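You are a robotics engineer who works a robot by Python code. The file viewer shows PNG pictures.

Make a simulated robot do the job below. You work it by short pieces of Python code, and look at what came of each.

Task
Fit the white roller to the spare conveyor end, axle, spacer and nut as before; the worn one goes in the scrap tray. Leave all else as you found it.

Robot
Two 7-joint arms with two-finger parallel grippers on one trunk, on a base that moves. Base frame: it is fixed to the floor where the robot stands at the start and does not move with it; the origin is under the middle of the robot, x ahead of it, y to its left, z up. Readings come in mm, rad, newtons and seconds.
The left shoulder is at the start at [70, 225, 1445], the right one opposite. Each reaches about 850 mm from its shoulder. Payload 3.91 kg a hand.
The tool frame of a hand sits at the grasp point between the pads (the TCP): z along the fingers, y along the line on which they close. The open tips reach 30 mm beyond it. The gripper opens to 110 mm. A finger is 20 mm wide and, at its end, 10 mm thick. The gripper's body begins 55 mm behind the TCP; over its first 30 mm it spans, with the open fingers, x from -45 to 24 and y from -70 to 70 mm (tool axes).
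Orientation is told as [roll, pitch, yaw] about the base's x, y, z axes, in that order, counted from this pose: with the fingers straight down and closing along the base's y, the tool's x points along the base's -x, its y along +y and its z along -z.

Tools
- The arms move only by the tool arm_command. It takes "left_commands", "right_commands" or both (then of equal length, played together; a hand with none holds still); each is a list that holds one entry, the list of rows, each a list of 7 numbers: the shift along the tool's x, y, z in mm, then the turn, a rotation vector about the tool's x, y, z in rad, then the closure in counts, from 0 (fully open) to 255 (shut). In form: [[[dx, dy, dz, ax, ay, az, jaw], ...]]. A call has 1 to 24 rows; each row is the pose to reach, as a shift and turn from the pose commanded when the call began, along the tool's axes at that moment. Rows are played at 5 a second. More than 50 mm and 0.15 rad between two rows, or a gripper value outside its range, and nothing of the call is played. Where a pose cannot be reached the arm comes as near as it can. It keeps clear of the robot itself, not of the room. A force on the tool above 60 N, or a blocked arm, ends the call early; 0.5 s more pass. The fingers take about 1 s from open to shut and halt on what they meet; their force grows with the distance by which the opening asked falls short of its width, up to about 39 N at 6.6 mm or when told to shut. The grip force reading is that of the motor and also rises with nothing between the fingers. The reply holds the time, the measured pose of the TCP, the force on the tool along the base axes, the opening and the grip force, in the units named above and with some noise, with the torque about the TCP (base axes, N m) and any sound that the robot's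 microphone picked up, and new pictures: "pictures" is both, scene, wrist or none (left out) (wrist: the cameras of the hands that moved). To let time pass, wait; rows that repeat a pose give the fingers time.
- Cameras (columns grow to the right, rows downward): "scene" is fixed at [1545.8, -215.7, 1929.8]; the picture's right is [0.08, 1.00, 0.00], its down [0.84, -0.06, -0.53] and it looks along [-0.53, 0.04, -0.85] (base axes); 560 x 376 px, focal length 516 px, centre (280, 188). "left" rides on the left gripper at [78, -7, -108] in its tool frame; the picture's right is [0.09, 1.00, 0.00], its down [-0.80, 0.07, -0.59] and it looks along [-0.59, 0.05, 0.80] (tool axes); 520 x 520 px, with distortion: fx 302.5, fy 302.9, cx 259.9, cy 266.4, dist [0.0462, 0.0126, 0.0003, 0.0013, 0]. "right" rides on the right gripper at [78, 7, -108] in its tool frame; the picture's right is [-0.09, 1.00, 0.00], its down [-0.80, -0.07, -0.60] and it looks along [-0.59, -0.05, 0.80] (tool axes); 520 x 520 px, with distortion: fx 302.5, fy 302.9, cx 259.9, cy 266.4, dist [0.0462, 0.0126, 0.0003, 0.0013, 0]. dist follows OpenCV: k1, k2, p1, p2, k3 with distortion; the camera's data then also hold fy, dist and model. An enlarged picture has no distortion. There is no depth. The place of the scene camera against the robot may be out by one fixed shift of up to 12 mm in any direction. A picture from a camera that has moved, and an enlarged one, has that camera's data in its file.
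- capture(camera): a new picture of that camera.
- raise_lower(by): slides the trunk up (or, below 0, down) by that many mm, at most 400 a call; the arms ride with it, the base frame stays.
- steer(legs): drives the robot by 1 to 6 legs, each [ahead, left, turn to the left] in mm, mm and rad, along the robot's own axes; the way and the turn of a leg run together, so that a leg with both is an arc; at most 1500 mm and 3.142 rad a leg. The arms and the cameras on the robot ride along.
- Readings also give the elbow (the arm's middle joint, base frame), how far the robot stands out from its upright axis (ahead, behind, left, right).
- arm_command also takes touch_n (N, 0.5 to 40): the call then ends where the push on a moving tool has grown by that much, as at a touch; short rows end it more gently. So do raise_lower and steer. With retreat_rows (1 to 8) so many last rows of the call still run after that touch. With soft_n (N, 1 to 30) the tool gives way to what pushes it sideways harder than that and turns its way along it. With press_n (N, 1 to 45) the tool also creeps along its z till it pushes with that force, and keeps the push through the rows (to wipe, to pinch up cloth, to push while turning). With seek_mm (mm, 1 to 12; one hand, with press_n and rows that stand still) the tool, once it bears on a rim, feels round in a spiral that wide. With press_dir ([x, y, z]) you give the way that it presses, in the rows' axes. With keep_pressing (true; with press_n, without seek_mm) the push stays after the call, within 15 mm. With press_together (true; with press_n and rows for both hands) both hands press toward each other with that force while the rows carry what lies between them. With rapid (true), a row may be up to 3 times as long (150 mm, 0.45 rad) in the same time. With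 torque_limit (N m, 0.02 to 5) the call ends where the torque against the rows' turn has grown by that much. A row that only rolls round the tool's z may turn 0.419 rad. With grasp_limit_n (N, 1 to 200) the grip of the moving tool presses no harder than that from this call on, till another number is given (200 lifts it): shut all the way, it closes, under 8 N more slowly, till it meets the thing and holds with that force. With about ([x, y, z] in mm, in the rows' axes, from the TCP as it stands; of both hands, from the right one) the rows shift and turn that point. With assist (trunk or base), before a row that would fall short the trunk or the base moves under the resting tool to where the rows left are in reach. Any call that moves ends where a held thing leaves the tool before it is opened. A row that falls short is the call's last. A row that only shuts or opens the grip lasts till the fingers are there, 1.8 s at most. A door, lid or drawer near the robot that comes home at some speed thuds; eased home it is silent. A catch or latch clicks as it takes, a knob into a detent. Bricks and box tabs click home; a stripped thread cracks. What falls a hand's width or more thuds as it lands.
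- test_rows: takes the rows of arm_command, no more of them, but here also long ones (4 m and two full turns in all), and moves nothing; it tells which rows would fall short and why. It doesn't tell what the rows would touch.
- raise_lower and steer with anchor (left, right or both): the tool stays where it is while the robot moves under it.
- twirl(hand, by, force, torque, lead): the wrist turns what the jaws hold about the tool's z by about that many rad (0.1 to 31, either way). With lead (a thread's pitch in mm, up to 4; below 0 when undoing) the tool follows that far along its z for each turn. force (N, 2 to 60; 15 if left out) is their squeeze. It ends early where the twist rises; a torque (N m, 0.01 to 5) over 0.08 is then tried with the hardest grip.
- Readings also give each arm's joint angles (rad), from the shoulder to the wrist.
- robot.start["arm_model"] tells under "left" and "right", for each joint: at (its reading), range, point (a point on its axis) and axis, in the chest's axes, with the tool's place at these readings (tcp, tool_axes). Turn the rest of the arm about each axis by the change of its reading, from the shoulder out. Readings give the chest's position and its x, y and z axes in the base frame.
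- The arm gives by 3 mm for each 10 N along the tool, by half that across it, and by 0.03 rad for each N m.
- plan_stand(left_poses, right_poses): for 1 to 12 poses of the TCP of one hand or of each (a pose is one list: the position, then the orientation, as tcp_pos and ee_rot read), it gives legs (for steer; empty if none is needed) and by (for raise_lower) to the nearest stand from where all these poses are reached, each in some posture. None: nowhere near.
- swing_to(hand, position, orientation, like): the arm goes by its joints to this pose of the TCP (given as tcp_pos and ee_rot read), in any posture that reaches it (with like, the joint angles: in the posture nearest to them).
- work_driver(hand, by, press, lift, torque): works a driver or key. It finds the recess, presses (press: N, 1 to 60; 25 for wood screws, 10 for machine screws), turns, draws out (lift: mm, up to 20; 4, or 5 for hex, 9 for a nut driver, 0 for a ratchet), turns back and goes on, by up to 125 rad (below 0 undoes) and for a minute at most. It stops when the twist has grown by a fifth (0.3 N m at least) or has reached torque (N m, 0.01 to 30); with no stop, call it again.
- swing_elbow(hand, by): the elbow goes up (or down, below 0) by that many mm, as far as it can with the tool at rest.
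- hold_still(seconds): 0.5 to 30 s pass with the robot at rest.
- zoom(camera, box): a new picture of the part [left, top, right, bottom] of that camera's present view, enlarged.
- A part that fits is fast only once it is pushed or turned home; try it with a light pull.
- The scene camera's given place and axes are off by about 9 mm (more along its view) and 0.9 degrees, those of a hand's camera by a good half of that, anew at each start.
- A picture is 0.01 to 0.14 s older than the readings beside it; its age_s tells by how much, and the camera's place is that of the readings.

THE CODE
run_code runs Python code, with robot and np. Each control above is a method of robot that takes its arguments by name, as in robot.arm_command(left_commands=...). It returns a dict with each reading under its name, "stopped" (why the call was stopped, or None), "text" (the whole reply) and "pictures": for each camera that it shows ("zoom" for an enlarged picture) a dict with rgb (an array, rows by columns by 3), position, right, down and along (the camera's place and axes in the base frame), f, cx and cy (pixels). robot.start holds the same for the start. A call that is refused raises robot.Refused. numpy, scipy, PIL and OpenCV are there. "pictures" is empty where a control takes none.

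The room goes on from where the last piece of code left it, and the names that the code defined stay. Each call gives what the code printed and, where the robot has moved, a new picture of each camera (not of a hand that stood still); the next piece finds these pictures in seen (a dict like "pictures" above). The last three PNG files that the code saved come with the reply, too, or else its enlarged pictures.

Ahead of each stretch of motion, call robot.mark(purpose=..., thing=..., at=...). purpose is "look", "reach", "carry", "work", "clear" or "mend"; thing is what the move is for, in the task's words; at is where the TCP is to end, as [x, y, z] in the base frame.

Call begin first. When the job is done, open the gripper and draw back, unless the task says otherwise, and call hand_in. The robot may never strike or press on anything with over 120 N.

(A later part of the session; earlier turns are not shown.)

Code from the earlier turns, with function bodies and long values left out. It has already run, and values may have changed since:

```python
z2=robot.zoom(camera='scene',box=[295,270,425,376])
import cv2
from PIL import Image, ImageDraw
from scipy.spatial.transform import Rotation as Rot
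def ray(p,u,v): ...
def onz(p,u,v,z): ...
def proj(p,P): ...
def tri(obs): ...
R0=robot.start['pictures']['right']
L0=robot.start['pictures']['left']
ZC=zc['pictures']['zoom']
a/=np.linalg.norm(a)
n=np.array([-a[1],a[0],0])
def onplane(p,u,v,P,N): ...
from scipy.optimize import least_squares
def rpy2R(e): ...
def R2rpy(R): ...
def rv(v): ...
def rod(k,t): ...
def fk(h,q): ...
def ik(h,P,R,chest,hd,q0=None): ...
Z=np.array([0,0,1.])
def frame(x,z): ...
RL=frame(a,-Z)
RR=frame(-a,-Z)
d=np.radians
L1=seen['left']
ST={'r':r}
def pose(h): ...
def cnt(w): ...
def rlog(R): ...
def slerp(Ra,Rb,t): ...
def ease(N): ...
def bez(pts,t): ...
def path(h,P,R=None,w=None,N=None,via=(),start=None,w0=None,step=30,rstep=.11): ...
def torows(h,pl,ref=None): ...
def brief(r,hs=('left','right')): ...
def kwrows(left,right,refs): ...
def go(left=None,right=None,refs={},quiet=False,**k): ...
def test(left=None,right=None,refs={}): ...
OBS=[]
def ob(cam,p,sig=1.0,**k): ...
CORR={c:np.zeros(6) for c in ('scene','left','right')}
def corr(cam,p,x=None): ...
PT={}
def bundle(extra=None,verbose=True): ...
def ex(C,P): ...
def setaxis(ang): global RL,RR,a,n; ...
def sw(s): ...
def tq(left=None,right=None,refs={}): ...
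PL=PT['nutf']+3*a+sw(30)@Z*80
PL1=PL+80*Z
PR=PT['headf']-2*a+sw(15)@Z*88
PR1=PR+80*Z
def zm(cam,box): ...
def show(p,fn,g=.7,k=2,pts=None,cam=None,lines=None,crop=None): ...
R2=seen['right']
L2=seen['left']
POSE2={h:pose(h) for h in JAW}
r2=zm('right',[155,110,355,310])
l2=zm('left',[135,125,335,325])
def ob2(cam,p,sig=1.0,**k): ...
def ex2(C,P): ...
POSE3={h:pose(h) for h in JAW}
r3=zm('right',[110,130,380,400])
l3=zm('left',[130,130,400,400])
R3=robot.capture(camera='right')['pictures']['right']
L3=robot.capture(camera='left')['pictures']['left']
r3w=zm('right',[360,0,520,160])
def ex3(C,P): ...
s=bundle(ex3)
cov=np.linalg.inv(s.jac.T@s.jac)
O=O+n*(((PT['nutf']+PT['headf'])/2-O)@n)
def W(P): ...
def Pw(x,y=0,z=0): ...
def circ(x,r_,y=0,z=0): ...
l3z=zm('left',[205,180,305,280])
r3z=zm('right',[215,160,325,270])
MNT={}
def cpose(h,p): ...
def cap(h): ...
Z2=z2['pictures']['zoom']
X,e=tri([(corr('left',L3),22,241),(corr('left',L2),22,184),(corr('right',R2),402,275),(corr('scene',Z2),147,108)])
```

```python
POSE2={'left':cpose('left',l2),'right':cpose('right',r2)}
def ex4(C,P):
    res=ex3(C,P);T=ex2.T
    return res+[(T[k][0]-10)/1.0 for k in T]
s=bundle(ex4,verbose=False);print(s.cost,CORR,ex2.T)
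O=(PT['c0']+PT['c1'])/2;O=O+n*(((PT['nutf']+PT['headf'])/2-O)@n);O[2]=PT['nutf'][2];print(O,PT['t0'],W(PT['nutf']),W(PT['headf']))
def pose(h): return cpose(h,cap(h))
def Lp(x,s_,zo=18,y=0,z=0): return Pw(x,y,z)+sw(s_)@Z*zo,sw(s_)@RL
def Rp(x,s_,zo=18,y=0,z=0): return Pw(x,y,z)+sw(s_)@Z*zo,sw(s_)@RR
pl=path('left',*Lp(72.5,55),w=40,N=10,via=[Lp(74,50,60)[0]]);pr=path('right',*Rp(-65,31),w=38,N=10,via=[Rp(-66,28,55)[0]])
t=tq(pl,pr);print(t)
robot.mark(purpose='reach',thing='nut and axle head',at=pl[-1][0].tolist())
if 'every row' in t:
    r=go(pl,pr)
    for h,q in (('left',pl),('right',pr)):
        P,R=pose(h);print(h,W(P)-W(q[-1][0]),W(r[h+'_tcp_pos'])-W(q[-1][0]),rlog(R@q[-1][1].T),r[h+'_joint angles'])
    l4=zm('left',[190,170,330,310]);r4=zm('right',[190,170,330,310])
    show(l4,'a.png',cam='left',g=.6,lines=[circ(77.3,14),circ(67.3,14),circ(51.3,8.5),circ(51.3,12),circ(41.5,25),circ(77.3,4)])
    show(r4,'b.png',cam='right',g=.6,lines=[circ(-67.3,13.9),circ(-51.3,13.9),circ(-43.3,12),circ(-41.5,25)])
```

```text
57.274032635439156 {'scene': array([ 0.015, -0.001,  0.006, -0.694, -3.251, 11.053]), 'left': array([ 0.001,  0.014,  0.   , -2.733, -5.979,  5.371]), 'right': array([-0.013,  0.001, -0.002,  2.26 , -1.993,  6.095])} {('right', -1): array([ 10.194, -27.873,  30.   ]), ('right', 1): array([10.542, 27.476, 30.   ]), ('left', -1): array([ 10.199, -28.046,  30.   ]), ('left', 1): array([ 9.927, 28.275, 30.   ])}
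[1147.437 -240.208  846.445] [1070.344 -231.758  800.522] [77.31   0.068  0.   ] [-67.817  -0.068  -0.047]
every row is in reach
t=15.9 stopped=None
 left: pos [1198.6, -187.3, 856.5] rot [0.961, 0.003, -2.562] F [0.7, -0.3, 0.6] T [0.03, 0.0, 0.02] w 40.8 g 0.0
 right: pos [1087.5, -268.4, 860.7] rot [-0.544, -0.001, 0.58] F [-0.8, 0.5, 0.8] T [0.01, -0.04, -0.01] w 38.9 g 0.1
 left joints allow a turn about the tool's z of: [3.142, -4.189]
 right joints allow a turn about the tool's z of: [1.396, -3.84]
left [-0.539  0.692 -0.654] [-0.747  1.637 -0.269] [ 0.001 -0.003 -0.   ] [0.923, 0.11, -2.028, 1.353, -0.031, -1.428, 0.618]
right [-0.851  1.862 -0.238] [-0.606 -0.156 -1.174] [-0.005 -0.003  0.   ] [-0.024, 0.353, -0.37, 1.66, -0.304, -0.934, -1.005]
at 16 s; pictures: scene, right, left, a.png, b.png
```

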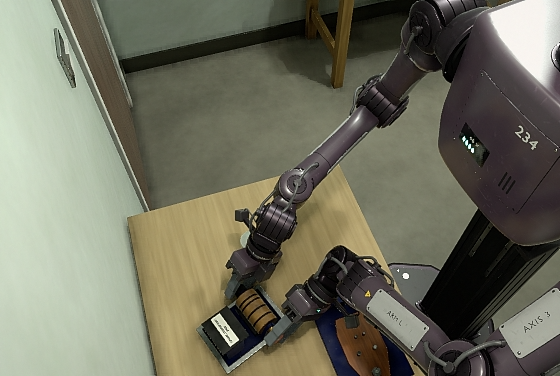

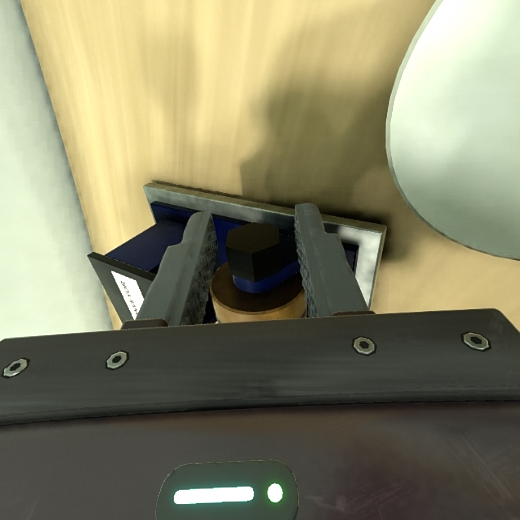

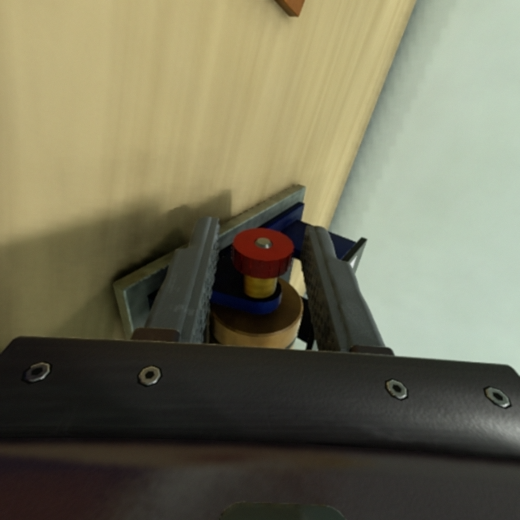

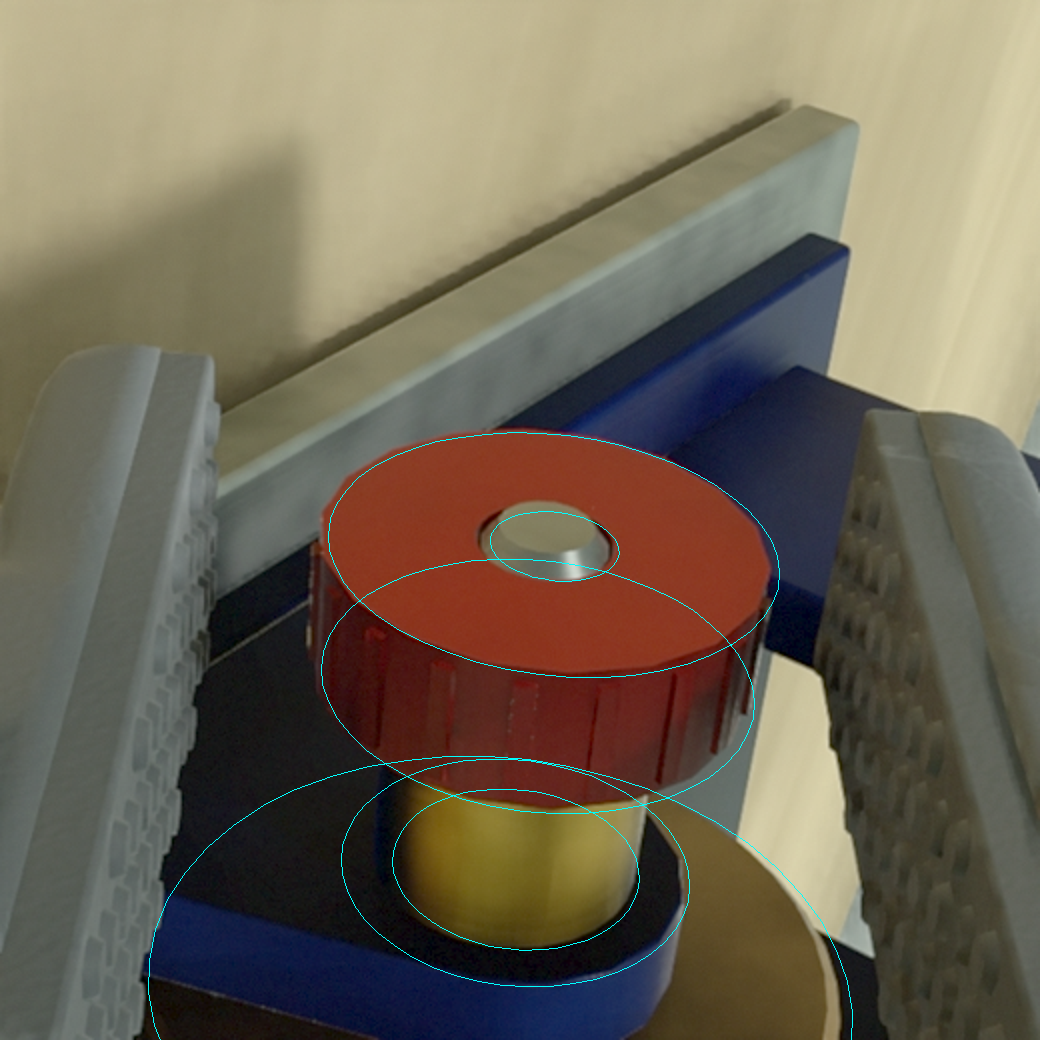

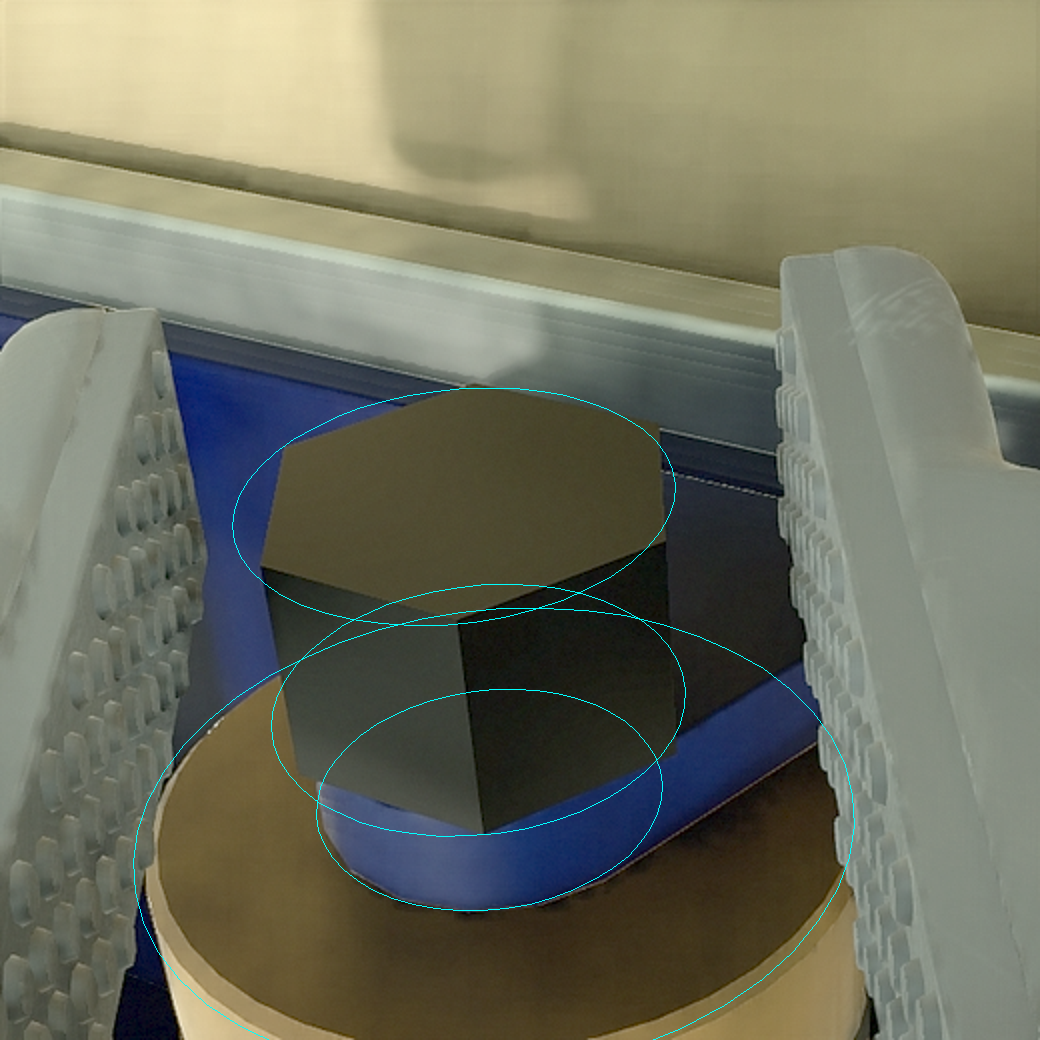

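```python
def locate(h,obs,st=1.0,sr=.002):
    P0,R0_=cpose(h,obs[0][0])
    def f(x):
        res=[]
        for p,X,(u,v) in obs:
            Xp=P0+rv(x[3:]).T@(np.array(X)-P0-x[:3])
            res.append((proj(corr(h,p),Xp)[0]-[u/2-.25,v/2-.25])/(p['f']/800))
        return np.r_[np.concatenate(res),x[:3]/st,x[3:]/sr]
    s=least_squares(f,np.zeros(6),x_scale='jac');print(h,'shift',W(O+s.x[:3])-[0,0,0],s.x[3:],'cost',round(s.cost,1))
    return P0+s.x[:3],rv(s.x[3:])@R0_
def intool(h,p,u,v,axis,val):
    P0,R0_=cpose(h,p);return R0_.T@(onplane(corr(h,p),u/2-.25,v/2-.25,P0+val*R0_[:,axis],R0_[:,axis])-P0)
CMD={}
CMD['left']=locate('left',[(l4,PT['c2'],(859,127)),(l4,PT['t2'],(807,104)),(l4,PT['pNf'],(850,249)),(l4,PT['nutf'],(546,550))])
hx=lambda x,s_:Pw(x,13.86*np.sin(d(s_)),13.86*np.cos(d(s_)))
for ph in (0,1,2,3):
    CMD['right']=locate('right',[(r4,hx(-67.5,s_+ph),q) for s_,q in ((210,(468,383)),(150,(659,424)),(90,(666,541)),(30,(458,620)),(-30,(261,568)),(-90,(284,448)))]+[(r4,hx(-51.5,30+ph),(485,834)),(r4,hx(-51.5,90+ph),(676,752))])
for h,X in (('left',Pw(72.3)),('right',Pw(-65))):
    P,R=CMD[h];print(h,'part in tool',R.T@(X-P),'a in tool',R.T@a)
print([intool('left',l4,*q,2,30) for q in ((213,356),(867,409))],[intool('right',r4,*q,2,30) for q in ((159,309),(781,258))])
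```

```text
left shift [ 0.027 -0.63  -0.074] [0.005 0.003 0.   ] cost 17.2
right shift [ 0.805 -1.397 -0.47 ] [ 0.002  0.    -0.001] cost 6.8
right shift [ 0.825 -1.359 -0.552] [-0. -0.  0.] cost 4.1
right shift [ 0.837 -1.316 -0.626] [-0.002 -0.001  0.001] cost 9.6
right shift [ 0.841 -1.266 -0.69 ] [-0.004 -0.001  0.002] cost 23.3
left part in tool [ 0.283  0.714 17.63 ] a in tool [ 1.    -0.003  0.002]
right part in tool [-0.015 -0.822 17.52 ] a in tool [-1.    -0.003 -0.   ]
[array([ 10.287, -21.391,  30.   ]), array([10.224, 21.203, 30.   ])] [array([ 10.375, -20.111,  30.   ]), array([10.578, 20.046, 30.   ])]
at 16 s; pictures: none, as the robot has not moved
```

```python
def mv(left=None,right=None,check=True,**k):
    refs=dict(CMD)
    if check:
        t=tq(left,right,refs)
        if 'every row' not in t: print('NOT PLAYED:',t);raise RuntimeError(t)
    r=go(left,right,refs=refs,**k)
    for h,q in (('left',left),('right',right)):
        if q: CMD[h]=q[-1][:2]
    return r
def pth(h,P,R=None,**k): return path(h,P,R,start=CMD[h],**k)
def Fw(r,h): F=np.array(r[h+'_ft_force']);return np.array([F@a,F@n,F[2]])
def Tw(r,h,X):
    F=np.array(r[h+'_ft_force']);T=np.array(r[h+'_torque'])+np.cross(CMD[h][0]-X,F)/1000;return np.array([T@a,T@n,T[2]])
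def st(r=None,hs=('left','right')):
    r=r or ST['r']
    for h in hs:
        P,R=pose(h);X=CMD[h][0]+18*CMD[h][1][:,2]
        print(f"  {h[0]} t{r['t']} dcam",np.round(W(P)-W(CMD[h][0]),1),'dread',np.round(W(r[h+'_tcp_pos'])-W(CMD[h][0]),1),'rot',W(O+rlog(R@CMD[h][1].T)),'F',np.round(Fw(r,h),1),'T',np.round(Tw(r,h,X),2),'w',r[h+'_grip_width'],'g',r[h+'_grasp_force'],r['stopped'] or '')
robot.mark(purpose='reach',thing='nut and axle head',at=Lp(72.3,55)[0].tolist())
pl=[(*Lp(72.3,55),36),(*Lp(72.3,55),0),(*Lp(72.3,55),0),(*Lp(72.3,55),0)]
pr=[(*Rp(-65,31),33),(*Rp(-65,31),0),(*Rp(-65,31),0),(*Rp(-65,31),0)]
r=mv(pl,pr);st();print(r['text'])
l5=zm('left',[190,170,330,310]);r5=zm('right',[190,170,330,310])
```

```text
t=17.7 stopped=None
 left: pos [1197.9, -188.8, 856.6] rot [0.965, -0.004, -2.565] F [-1.3, 0.3, -0.1] T [-0.01, 0.01, 0.01] w 26.1 g 39.0
 right: pos [1086.5, -269.1, 860.3] rot [-0.53, -0.001, 0.58] F [-0.5, -0.1, 0.0] T [0.24, -0.08, 0.12] w 23.3 g 38.5
 left joints allow a turn about the tool's z of: [3.142, -4.189]
 right joints allow a turn about the tool's z of: [1.396, -3.84]
 left_mean force: [-0.52, 0.23, 0.0]
 right_mean force: [0.81, 0.78, 0.09]
  l t17.7 dcam [-0.5 -0.  -1.2] dread [-2.   0.8 -0.2] rot [-0.006  0.004 -0.002] F [-0.9  1.  -0.1] T [-0.01  0.    0.02] w 26.1 g 39.0 
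  r t17.7 dcam [-0.7  0.2  0.2] dread [-1.8 -0.2 -1.6] rot [ 0.012 -0.001  0.002] F [-0.5  0.2  0. ] T [ 0.15 -0.21  0.12] w 23.3 g 38.5 
t: 17.7
left_tcp_pos: [1197.9, -188.8, 856.6]
left_ee_rot: [0.965, -0.004, -2.565]
left_ft_force: [-1.3, 0.3, -0.1]
left_mean force: [-0.52, 0.23, 0.0]
left_torque: [-0.01, 0.01, 0.01]
left_grip_width: 26.1
left_grasp_force: 39.0
left_joint angles: [0.929, 0.11, -2.037, 1.358, -0.024, -1.429, 0.623]
left_elbow: [1388.4, 57.9, 1172.4]
right_tcp_pos: [1086.5, -269.1, 860.3]
right_ee_rot: [-0.53, -0.001, 0.58]
right_ft_force: [-0.5, -0.1, 0.0]
right_mean force: [0.81, 0.78, 0.09]
right_torque: [0.24, -0.08, 0.12]
right_grip_width: 23.3
right_grasp_force: 38.5
right_joint angles: [-0.016, 0.344, -0.361, 1.656, -0.328, -0.955, -1.0]
right_elbow: [785.9, 67.8, 1072.7]
left joints allow a turn about the tool's z of: [3.142, -4.189]
right joints allow a turn about the tool's z of: [1.396, -3.84]
trunk travel left (down, up): [-853.0, 87.0]
robot x, y, heading: [1055.2, 260.9, -1.212]
stands out: [541.0, 265.0, 314.0, 392.0]
chest position: [1056.6, 253.9, 1357.2]
chest axes: [[0.3513, -0.9363, -0.0033], [0.9363, 0.3513, 0.0009], [0.0003, -0.0034, 1.0]]
at 18 s; pictures: scene, right, left, 094_zoom.png, 095_zoom.png
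```

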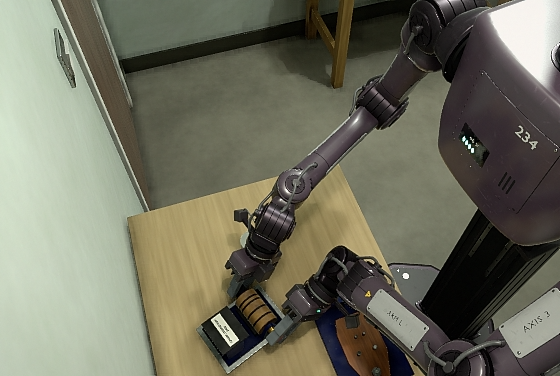

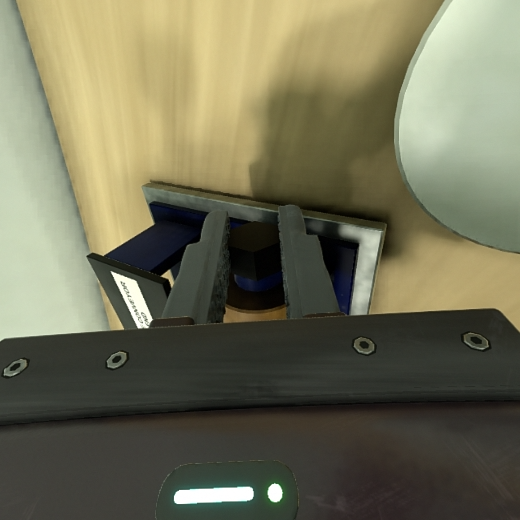

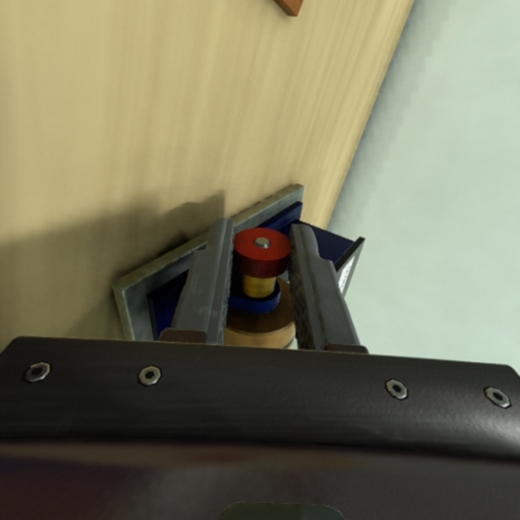

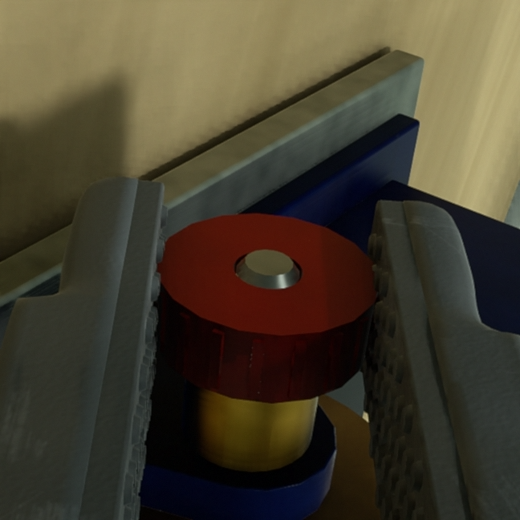

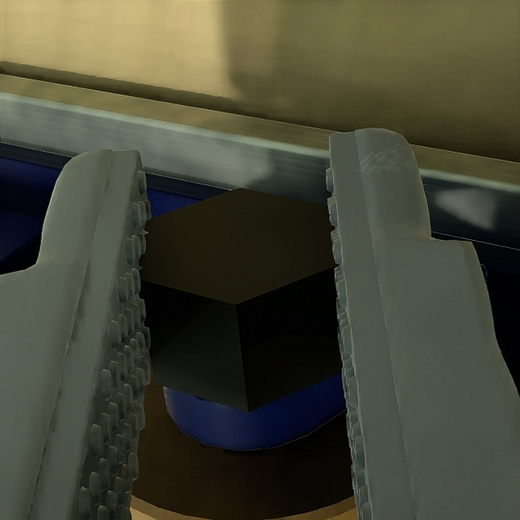

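```python
def arc(x0,x1,s0,s1,w,N=None,f=None,**k):
    f=f or Lp
    N=N or max(2,int(np.ceil(abs(d(s1-s0))/0.135))+1)
    v=np.ones(N)
    if N>3: v[0]=v[-1]=.55
    ts=np.cumsum(v)/v.sum()
    return [(*f(x0+(x1-x0)*t,s0+(s1-s0)*t,**k),w) for t in ts]
robot.mark(purpose='work',thing='nut',at=Lp(72.6,-28)[0].tolist())
r=mv(arc(72.3,72.32,55,50,0,N=2),quiet=True);st()
r=mv(arc(72.32,72.65,50,-26,0),quiet=True);st();brief(r)
l6=zm('left',[190,170,330,310]);r6=zm('right',[190,170,330,310]);s6=zm('scene',[170,220,350,376])
```

```text
l t18.5 dcam [-0.2  1.9 -0.9] dread [-1.1  1.1  1.6] rot [-0.012  0.003 -0.001] F [-2.   1.7 -0.2] T [ 0.   -0.11 -0.01] w 26.1 g 38.7 
  r t18.5 dcam [-0.7  0.3  0.2] dread [-1.8 -0.2 -1.6] rot [ 0.012 -0.001  0.001] F [1.2 0.  0.1] T [ 0.19  0.05 -0.08] w 23.3 g 39.2 
  l t21.3 dcam [ 0.6 -0.5  0.7] dread [-1.8 -0.1 -0.3] rot [-0.007  0.007  0.002] F [-0.1 -0.1  3.8] T [-0.02  0.09  0.05] w 26.6 g 39.6 
  r t21.3 dcam [-0.6 -0.2  0.6] dread [-1.8 -0.6 -1.1] rot [0.01  0.001 0.002] F [ 1.6 -0.1 -0.7] T [-0.03  0.03 -0.03] w 23.3 g 39.2 
t=21.3 stopped=None
 left: pos [1211.1, -208.2, 862.3] rot [-0.446, -0.008, -2.562] F [0.0, -0.1, 3.8] T [-0.04, 0.08, 0.05] w 26.6 g 39.6
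 right: pos [1086.7, -269.4, 860.8] rot [-0.531, 0.001, 0.579] F [1.4, 0.8, -0.7] T [-0.02, -0.01, -0.02] w 23.3 g 39.2
 left joints allow a turn about the tool's z of: [2.793, -0.698]
at 21 s; pictures: scene, left, 105_zoom.png, 106_zoom.png, 107_zoom.png
```

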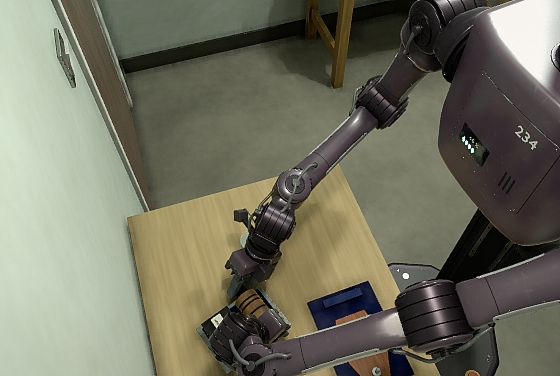

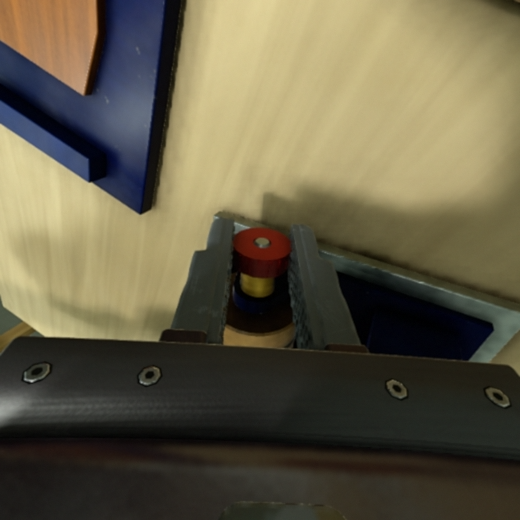

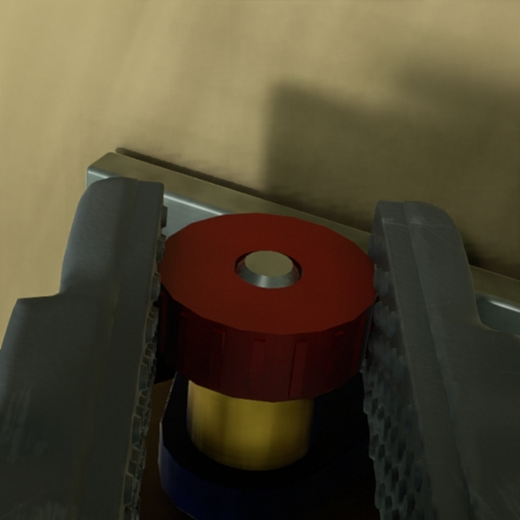

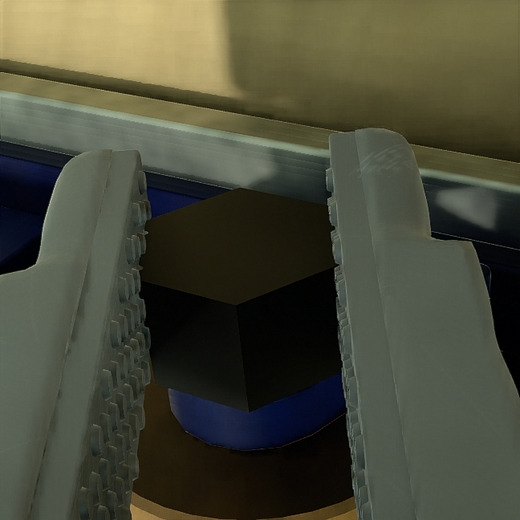

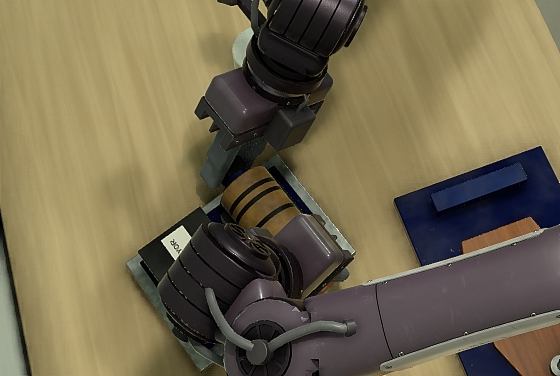

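```python
robot.mark(purpose='work',thing='nut',at=Lp(72.7,0,25)[0].tolist())
pl=[(*CMD['left'],34)]+pth('left',*Lp(72.7,0,25,y=1.5),w=34,w0=34,N=5)
r=mv(pl,quiet=True);st()
def lview(fn='a.png',xn=77.3,extra=[]):
    p=zm('left',[190,170,330,310])
    show(p,fn,cam='left',g=.6,lines=[circ(xn,14),circ(51.3,12),circ(78.3,2.8)]+extra);return p
l7=lview(xn=77.6)
I=np.concatenate([p['rgb'][235:305,225:315] for p in (l5,l6)],1);Image.fromarray(np.clip((I/255.)**.6*255,0,255).astype('uint8')).resize((1440,560),Image.BICUBIC).save('b.png')
```

```text
l t23.4 dcam [-0.4  0.7  0.6] dread [-0.6 -0.  -0. ] rot [-0.012 -0.001  0.001] F [-0.5 -0.  -0.5] T [-0.01 -0.04  0.02] w 34.2 g 0.1 
  r t23.4 dcam [-2.  -0.6  0.4] dread [-1.9 -0.4 -1.2] rot [0.01  0.001 0.   ] F [ 0.4 -0.1  0.1] T [ 0.   -0.03  0.05] w 23.3 g 39.1
at 23 s; pictures: scene, left, a.png, b.png
```

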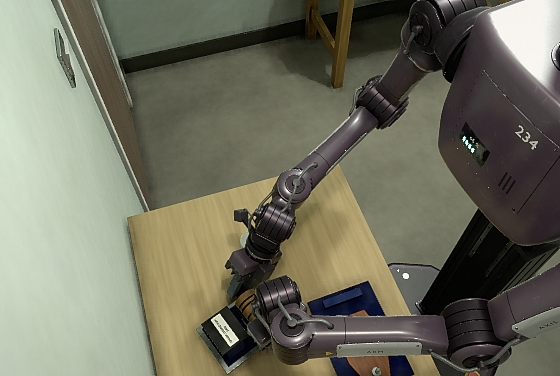

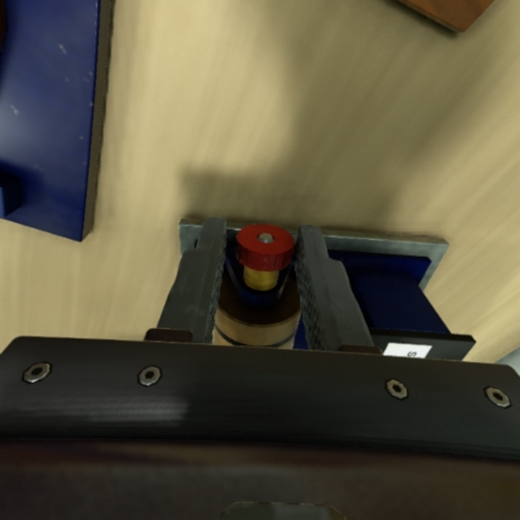

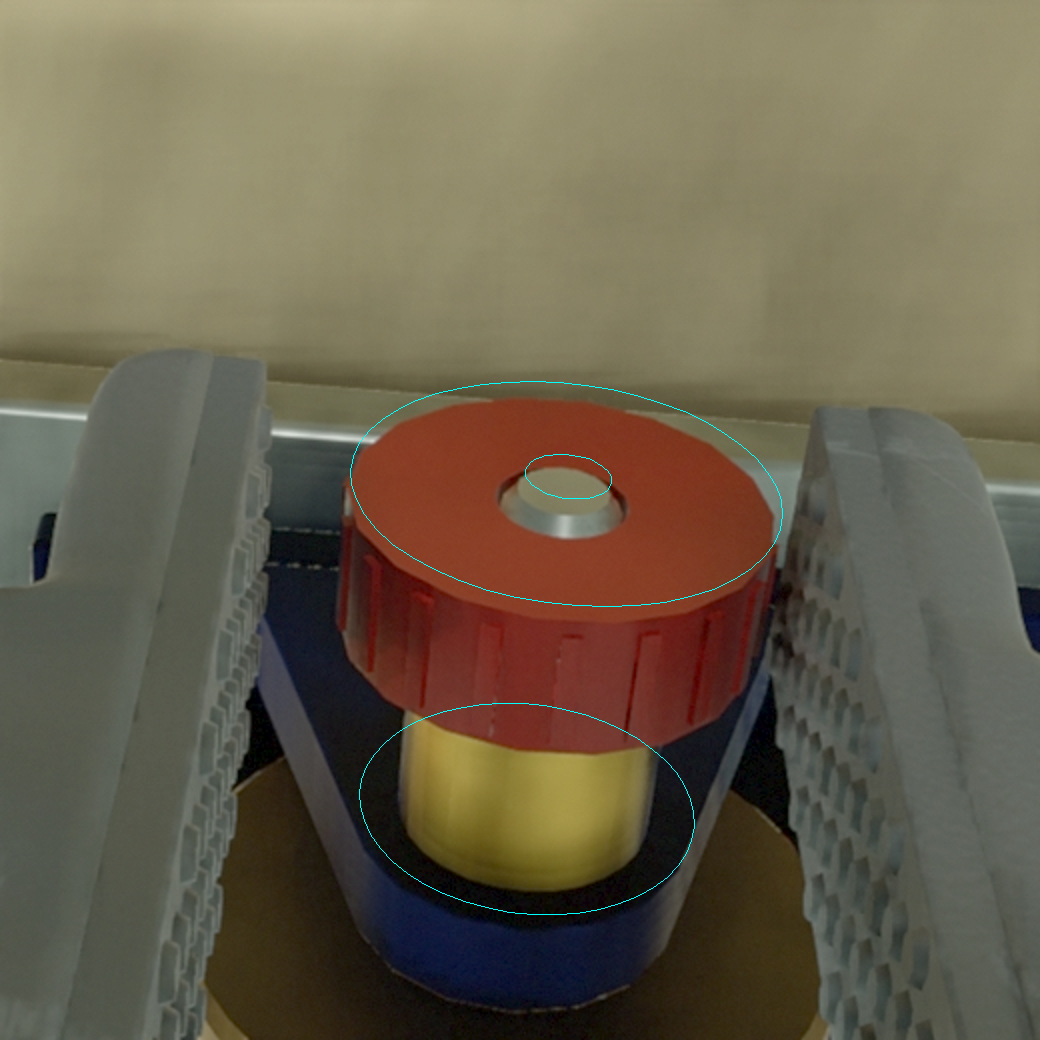

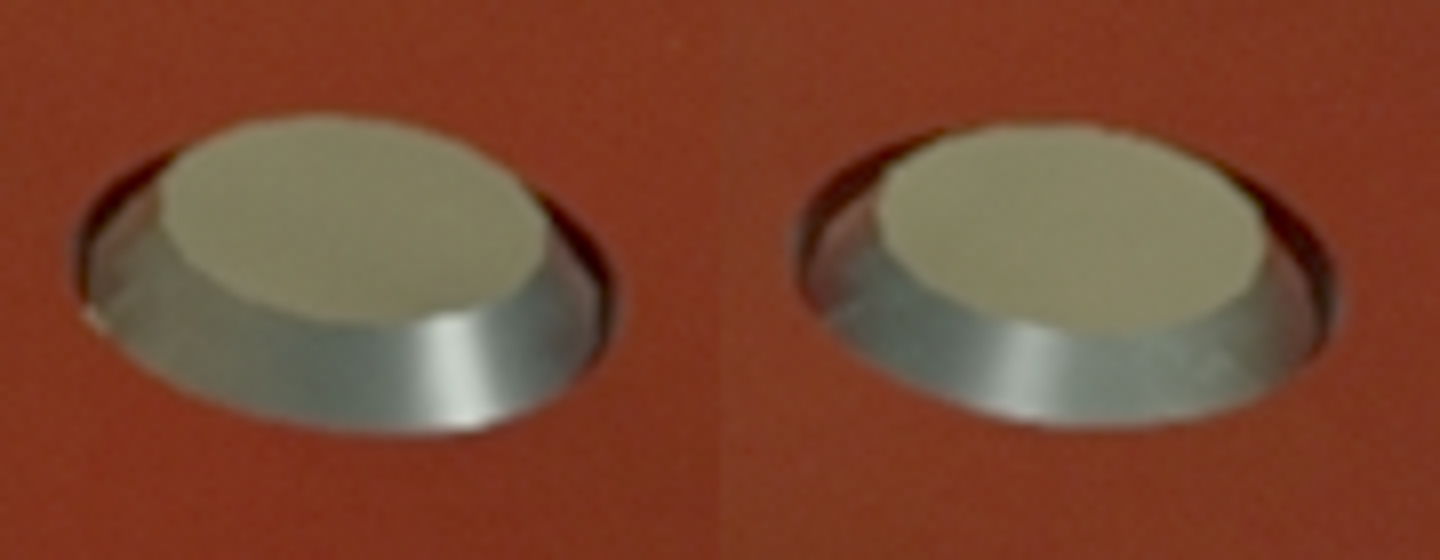

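```python
print(intool('left',l7,562,510,2,25))
XN=72.7;LEAD=1.25*35/(2*np.pi*14)
def rollpass(x0,x1,y,z0,z1,w=34):
    return [(*Lp(x0,0,z0,y=y),w)]+[(*Lp(x0+(x1-x0)*t,0,z0+(z1-z0)*t,y=y),w) for t in (.12,.42,.76,1)]
robot.mark(purpose='work',thing='nut',at=Lp(74,0,25)[0].tolist())
r=mv(rollpass(XN,XN+LEAD,3.8,25,-10),quiet=True);st();XN+=LEAD
l8=lview('a.png',XN+4.6)
r=mv(rollpass(XN,XN+LEAD,-4.5,-10,25),quiet=True);st();XN+=LEAD
l9=lview('b.png',XN+4.6)
```

```text
[ 3.829  1.679 25.   ]
  l t24.9 dcam [0.9 0.3 1.7] dread [-1.2 -0.   0.7] rot [-0.011  0.001  0.002] F [-0.3 -0.4  0.9] T [-0.01 -0.01 -0.01] w 34.3 g 0.3 
  r t24.9 dcam [-2.1 -0.5  0.4] dread [-2.1 -0.3 -1.2] rot [0.01  0.001 0.001] F [-1.1 -0.8  0.3] T [ 0.02 -0.03  0.04] w 23.3 g 39.1 
  l t26.3 dcam [-0.2  1.5  1.2] dread [-1.  -0.2  0.5] rot [-0.012  0.    -0.001] F [ 0.3  2.2 -0.5] T [ 0.01 -0.05 -0.01] w 34.5 g 1.4 
  r t26.3 dcam [-2.3 -0.6  0.3] dread [-2.3 -0.4 -1.3] rot [ 0.01   0.    -0.002] F [-0.7 -0.4 -0.2] T [ 0.02 -0.06 -0.04] w 23.3 g 38.8
at 26 s; pictures: scene, left, a.png, b.png
```

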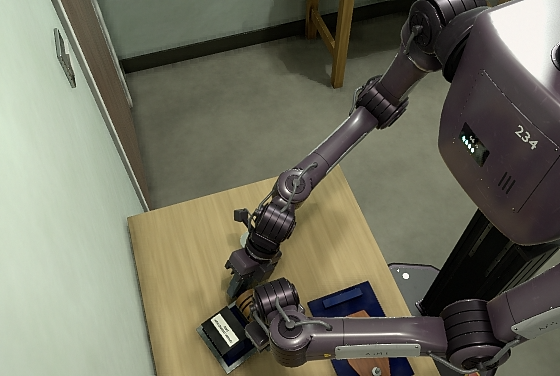

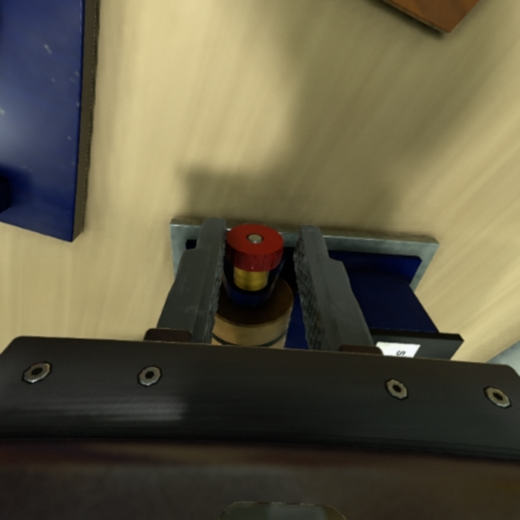

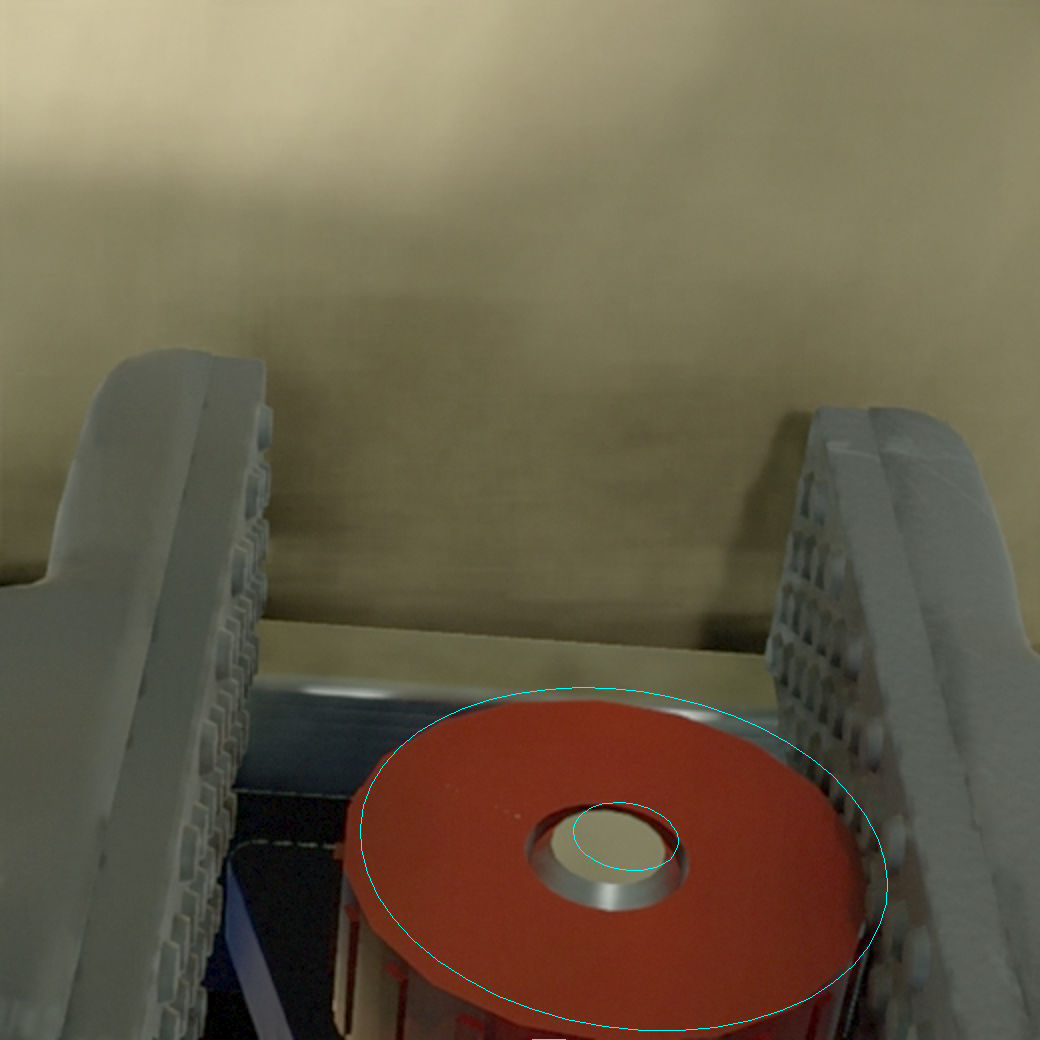

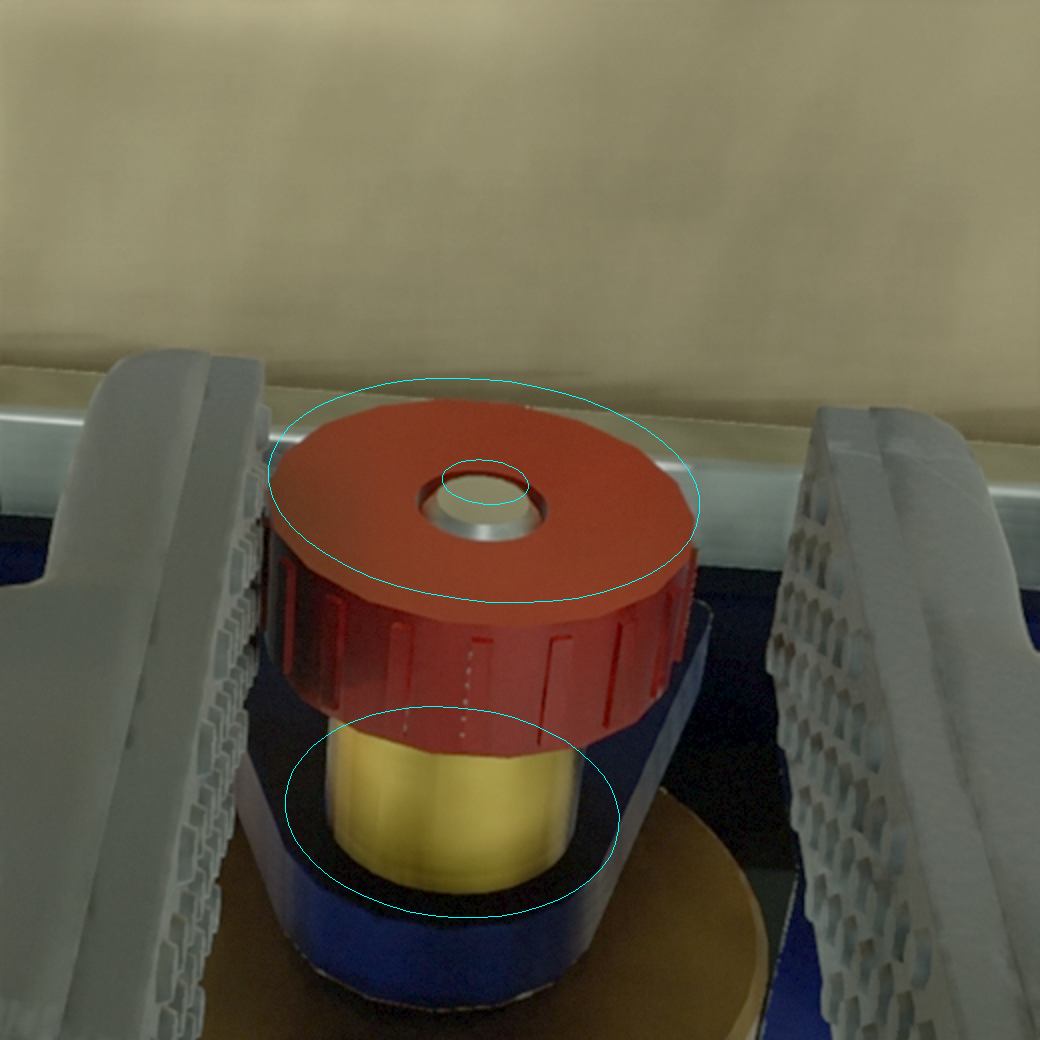

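```python
CMD['left']=(CMD['left'][0],rod(a,-0.010)@CMD['left'][1])
def nutface(p):
    im=p['rgb'].astype(float);m=((im[...,0]>1.7*im[...,1])&(im[...,0]>1.7*im[...,2])&(im[...,0]>22)).astype('uint8')
    m=cv2.morphologyEx(m,cv2.MORPH_OPEN,np.ones((3,3)));c=max(cv2.findContours(m,cv2.RETR_EXTERNAL,cv2.CHAIN_APPROX_NONE)[0],key=len)[:,0].astype(float)
    return c
def fitnut(p,zo=None,x0=(4,0,22),tilt=False):
    c=nutface(p);P0,R0_=cpose('left',p);q=corr('left',p);th=np.linspace(0,2*np.pi,72,endpoint=False)
    ang=np.radians(np.r_[np.arange(-155,-24,8),np.arange(30,151,10)]);U=np.c_[np.cos(ang),np.sin(ang)];sup=(c@U.T).max(0)+.5
    def f(x):
        pts=np.r_[np.c_[0*th,14*np.cos(th),14*np.sin(th)],np.c_[0*th-10,14*np.cos(th),14*np.sin(th)]]@rv([0,x[3],x[4]]).T+x[:3]
        return np.r_[(proj(q,P0+pts@R0_.T)@U.T).max(0)-sup,0 if zo is None else (x[2]-zo)*50,x[3:]*(1 if tilt else 1e4)]
    s=least_squares(f,list(x0)+[0,0],diff_step=None,x_scale=[1,1,1,.05,.05]);return np.round(s.x,3),round(float(np.std(s.fun)),2)
for p,z in ((l5,18),(l6,18),(l7,25),(l9,25)): print(fitnut(p,z),fitnut(p))
def spin(ncyc,sg=1,pull=0,yy=5.0):
    global XN
    pl=[]
    for i in range(ncyc):
        pl+=rollpass(XN,XN+sg*LEAD,sg*yy,25,-10);XN+=sg*LEAD
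        pl+=rollpass(XN,XN+sg*LEAD+(pull if i==ncyc-1 else 0),-sg*yy,-10,25);XN+=sg*LEAD
    r=mv(pl,quiet=True);st();p=zm('left',[190,170,330,310]);f=fitnut(p,25);print('XN',round(XN,2),f,'face',round(f[0][0]+XN+pull,2));return p
l10=spin(2,pull=.8)
show(l10,'a.png',g=.6)
```

```text
(array([ 6.17 , -0.565, 18.045, -0.   , -0.   ]), 5.82) (array([ 3.145, -0.24 , 22.761,  0.   , -0.   ]), 5.55)
(array([ 6.203, -0.111, 18.038, -0.   ,  0.   ]), 3.82) (array([ 3.657,  0.175, 22.007,  0.   ,  0.   ]), 3.58)
(array([ 4.42 ,  1.561, 25.004, -0.   ,  0.   ]), 0.57) (array([ 4.082,  1.605, 25.549,  0.   ,  0.   ]), 0.55)
(array([ 3.83 , -3.409, 25.006, -0.   ,  0.   ]), 1.1) (array([ 3.336, -3.376, 25.796,  0.   ,  0.   ]), 1.07)
  l t30.7 dcam [0.4 0.6 1.1] dread [-1.6 -0.2 -0.2] rot [0.003 0.004 0.001] F [ 0.4  2.3 -0.1] T [0. 0. 0.] w 34.5 g 0.8 
  r t30.7 dcam [-1.8 -2.1  0.9] dread [-2.2 -0.3 -1.2] rot [ 0.008  0.    -0.003] F [-0.1 -1.6  0.3] T [ 0.03  0.02 -0.13] w 23.3 g 38.9 
XN 75.68 (array([ 2.101, -4.003, 24.995,  0.   ,  0.   ]), 1.41) face 78.59
at 31 s; pictures: scene, a.png
```

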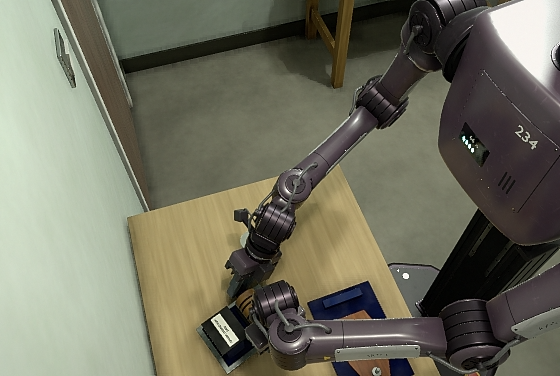

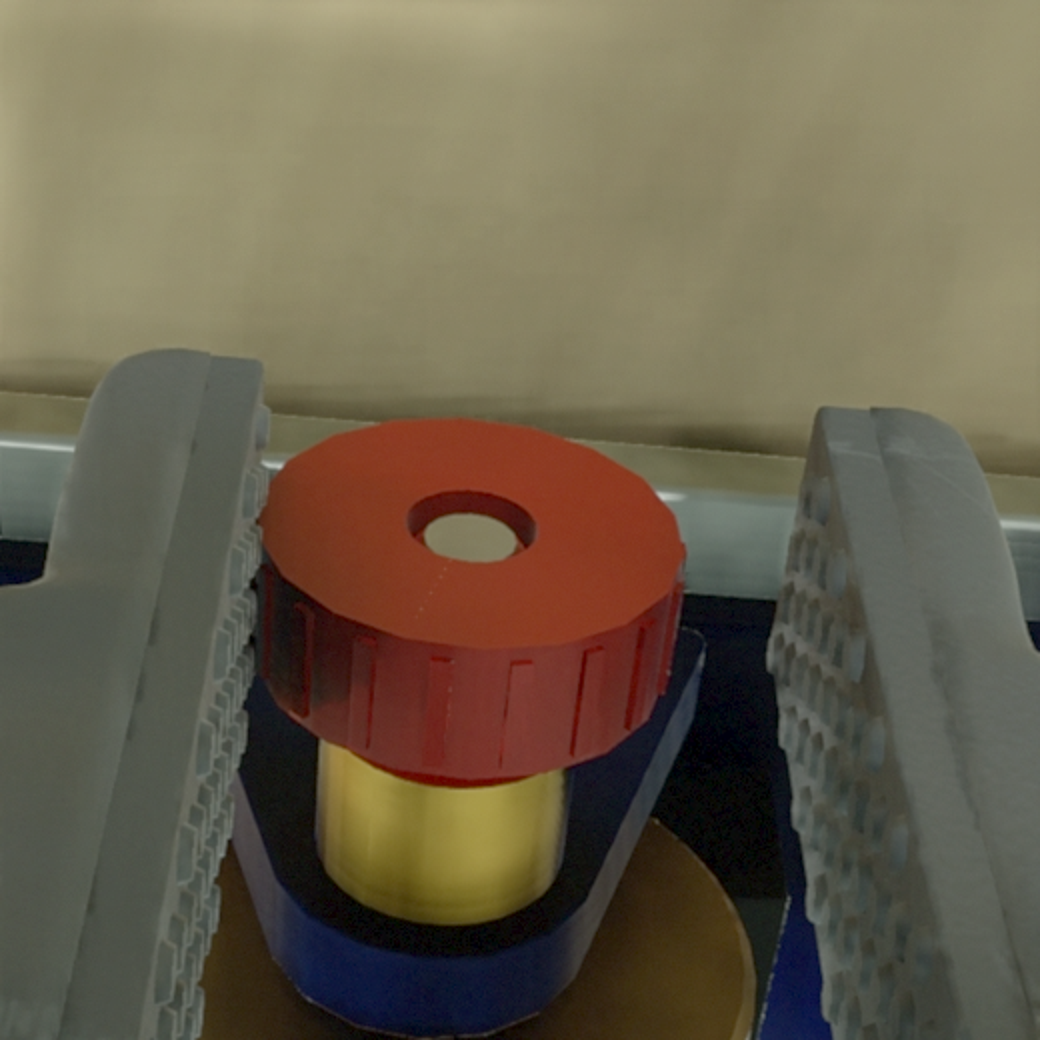

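```python
LEAD=0.33
l11=spin(2,yy=5.3);show(l11,'a.png',g=.6)
l12=spin(2,yy=5.3,pull=.6);show(l12,'b.png',g=.6)
```

```text
l t35.2 dcam [0.8 0.2 0.6] dread [ 0.1 -0.1  1.5] rot [0.002 0.002 0.001] F [ 0.1  1.4 -0.4] T [ 0.02  0.   -0.05] w 34.5 g 0.6 
  r t35.2 dcam [-1.8 -2.2  0.7] dread [-2.2 -0.6 -1.4] rot [ 0.009  0.001 -0.001] F [0.4 0.2 0.8] T [ 0.01  0.02 -0.09] w 23.3 g 39.2 
XN 77.0 (array([ 2.218, -4.395, 24.982,  0.   ,  0.   ]), 3.64) face 79.22
  l t39.4 dcam [ 1.5  0.7 -1.2] dread [-0.8  0.3 -0.6] rot [ 0.002  0.004 -0.001] F [-0.4  2.4 -0.8] T [ 0.01 -0.04 -0.04] w 34.5 g 0.8 
  r t39.4 dcam [-1.7 -2.1  0.7] dread [-2.2 -0.4 -1.3] rot [ 0.009  0.001 -0.004] F [-0.3 -1.4  0.3] T [ 0.   -0.04 -0.14] w 23.3 g 39.1 
XN 78.32 (array([ 0.994, -4.142, 24.954,  0.   , -0.   ]), 4.98) face 79.92
at 39 s; pictures: scene, a.png, b.png
```

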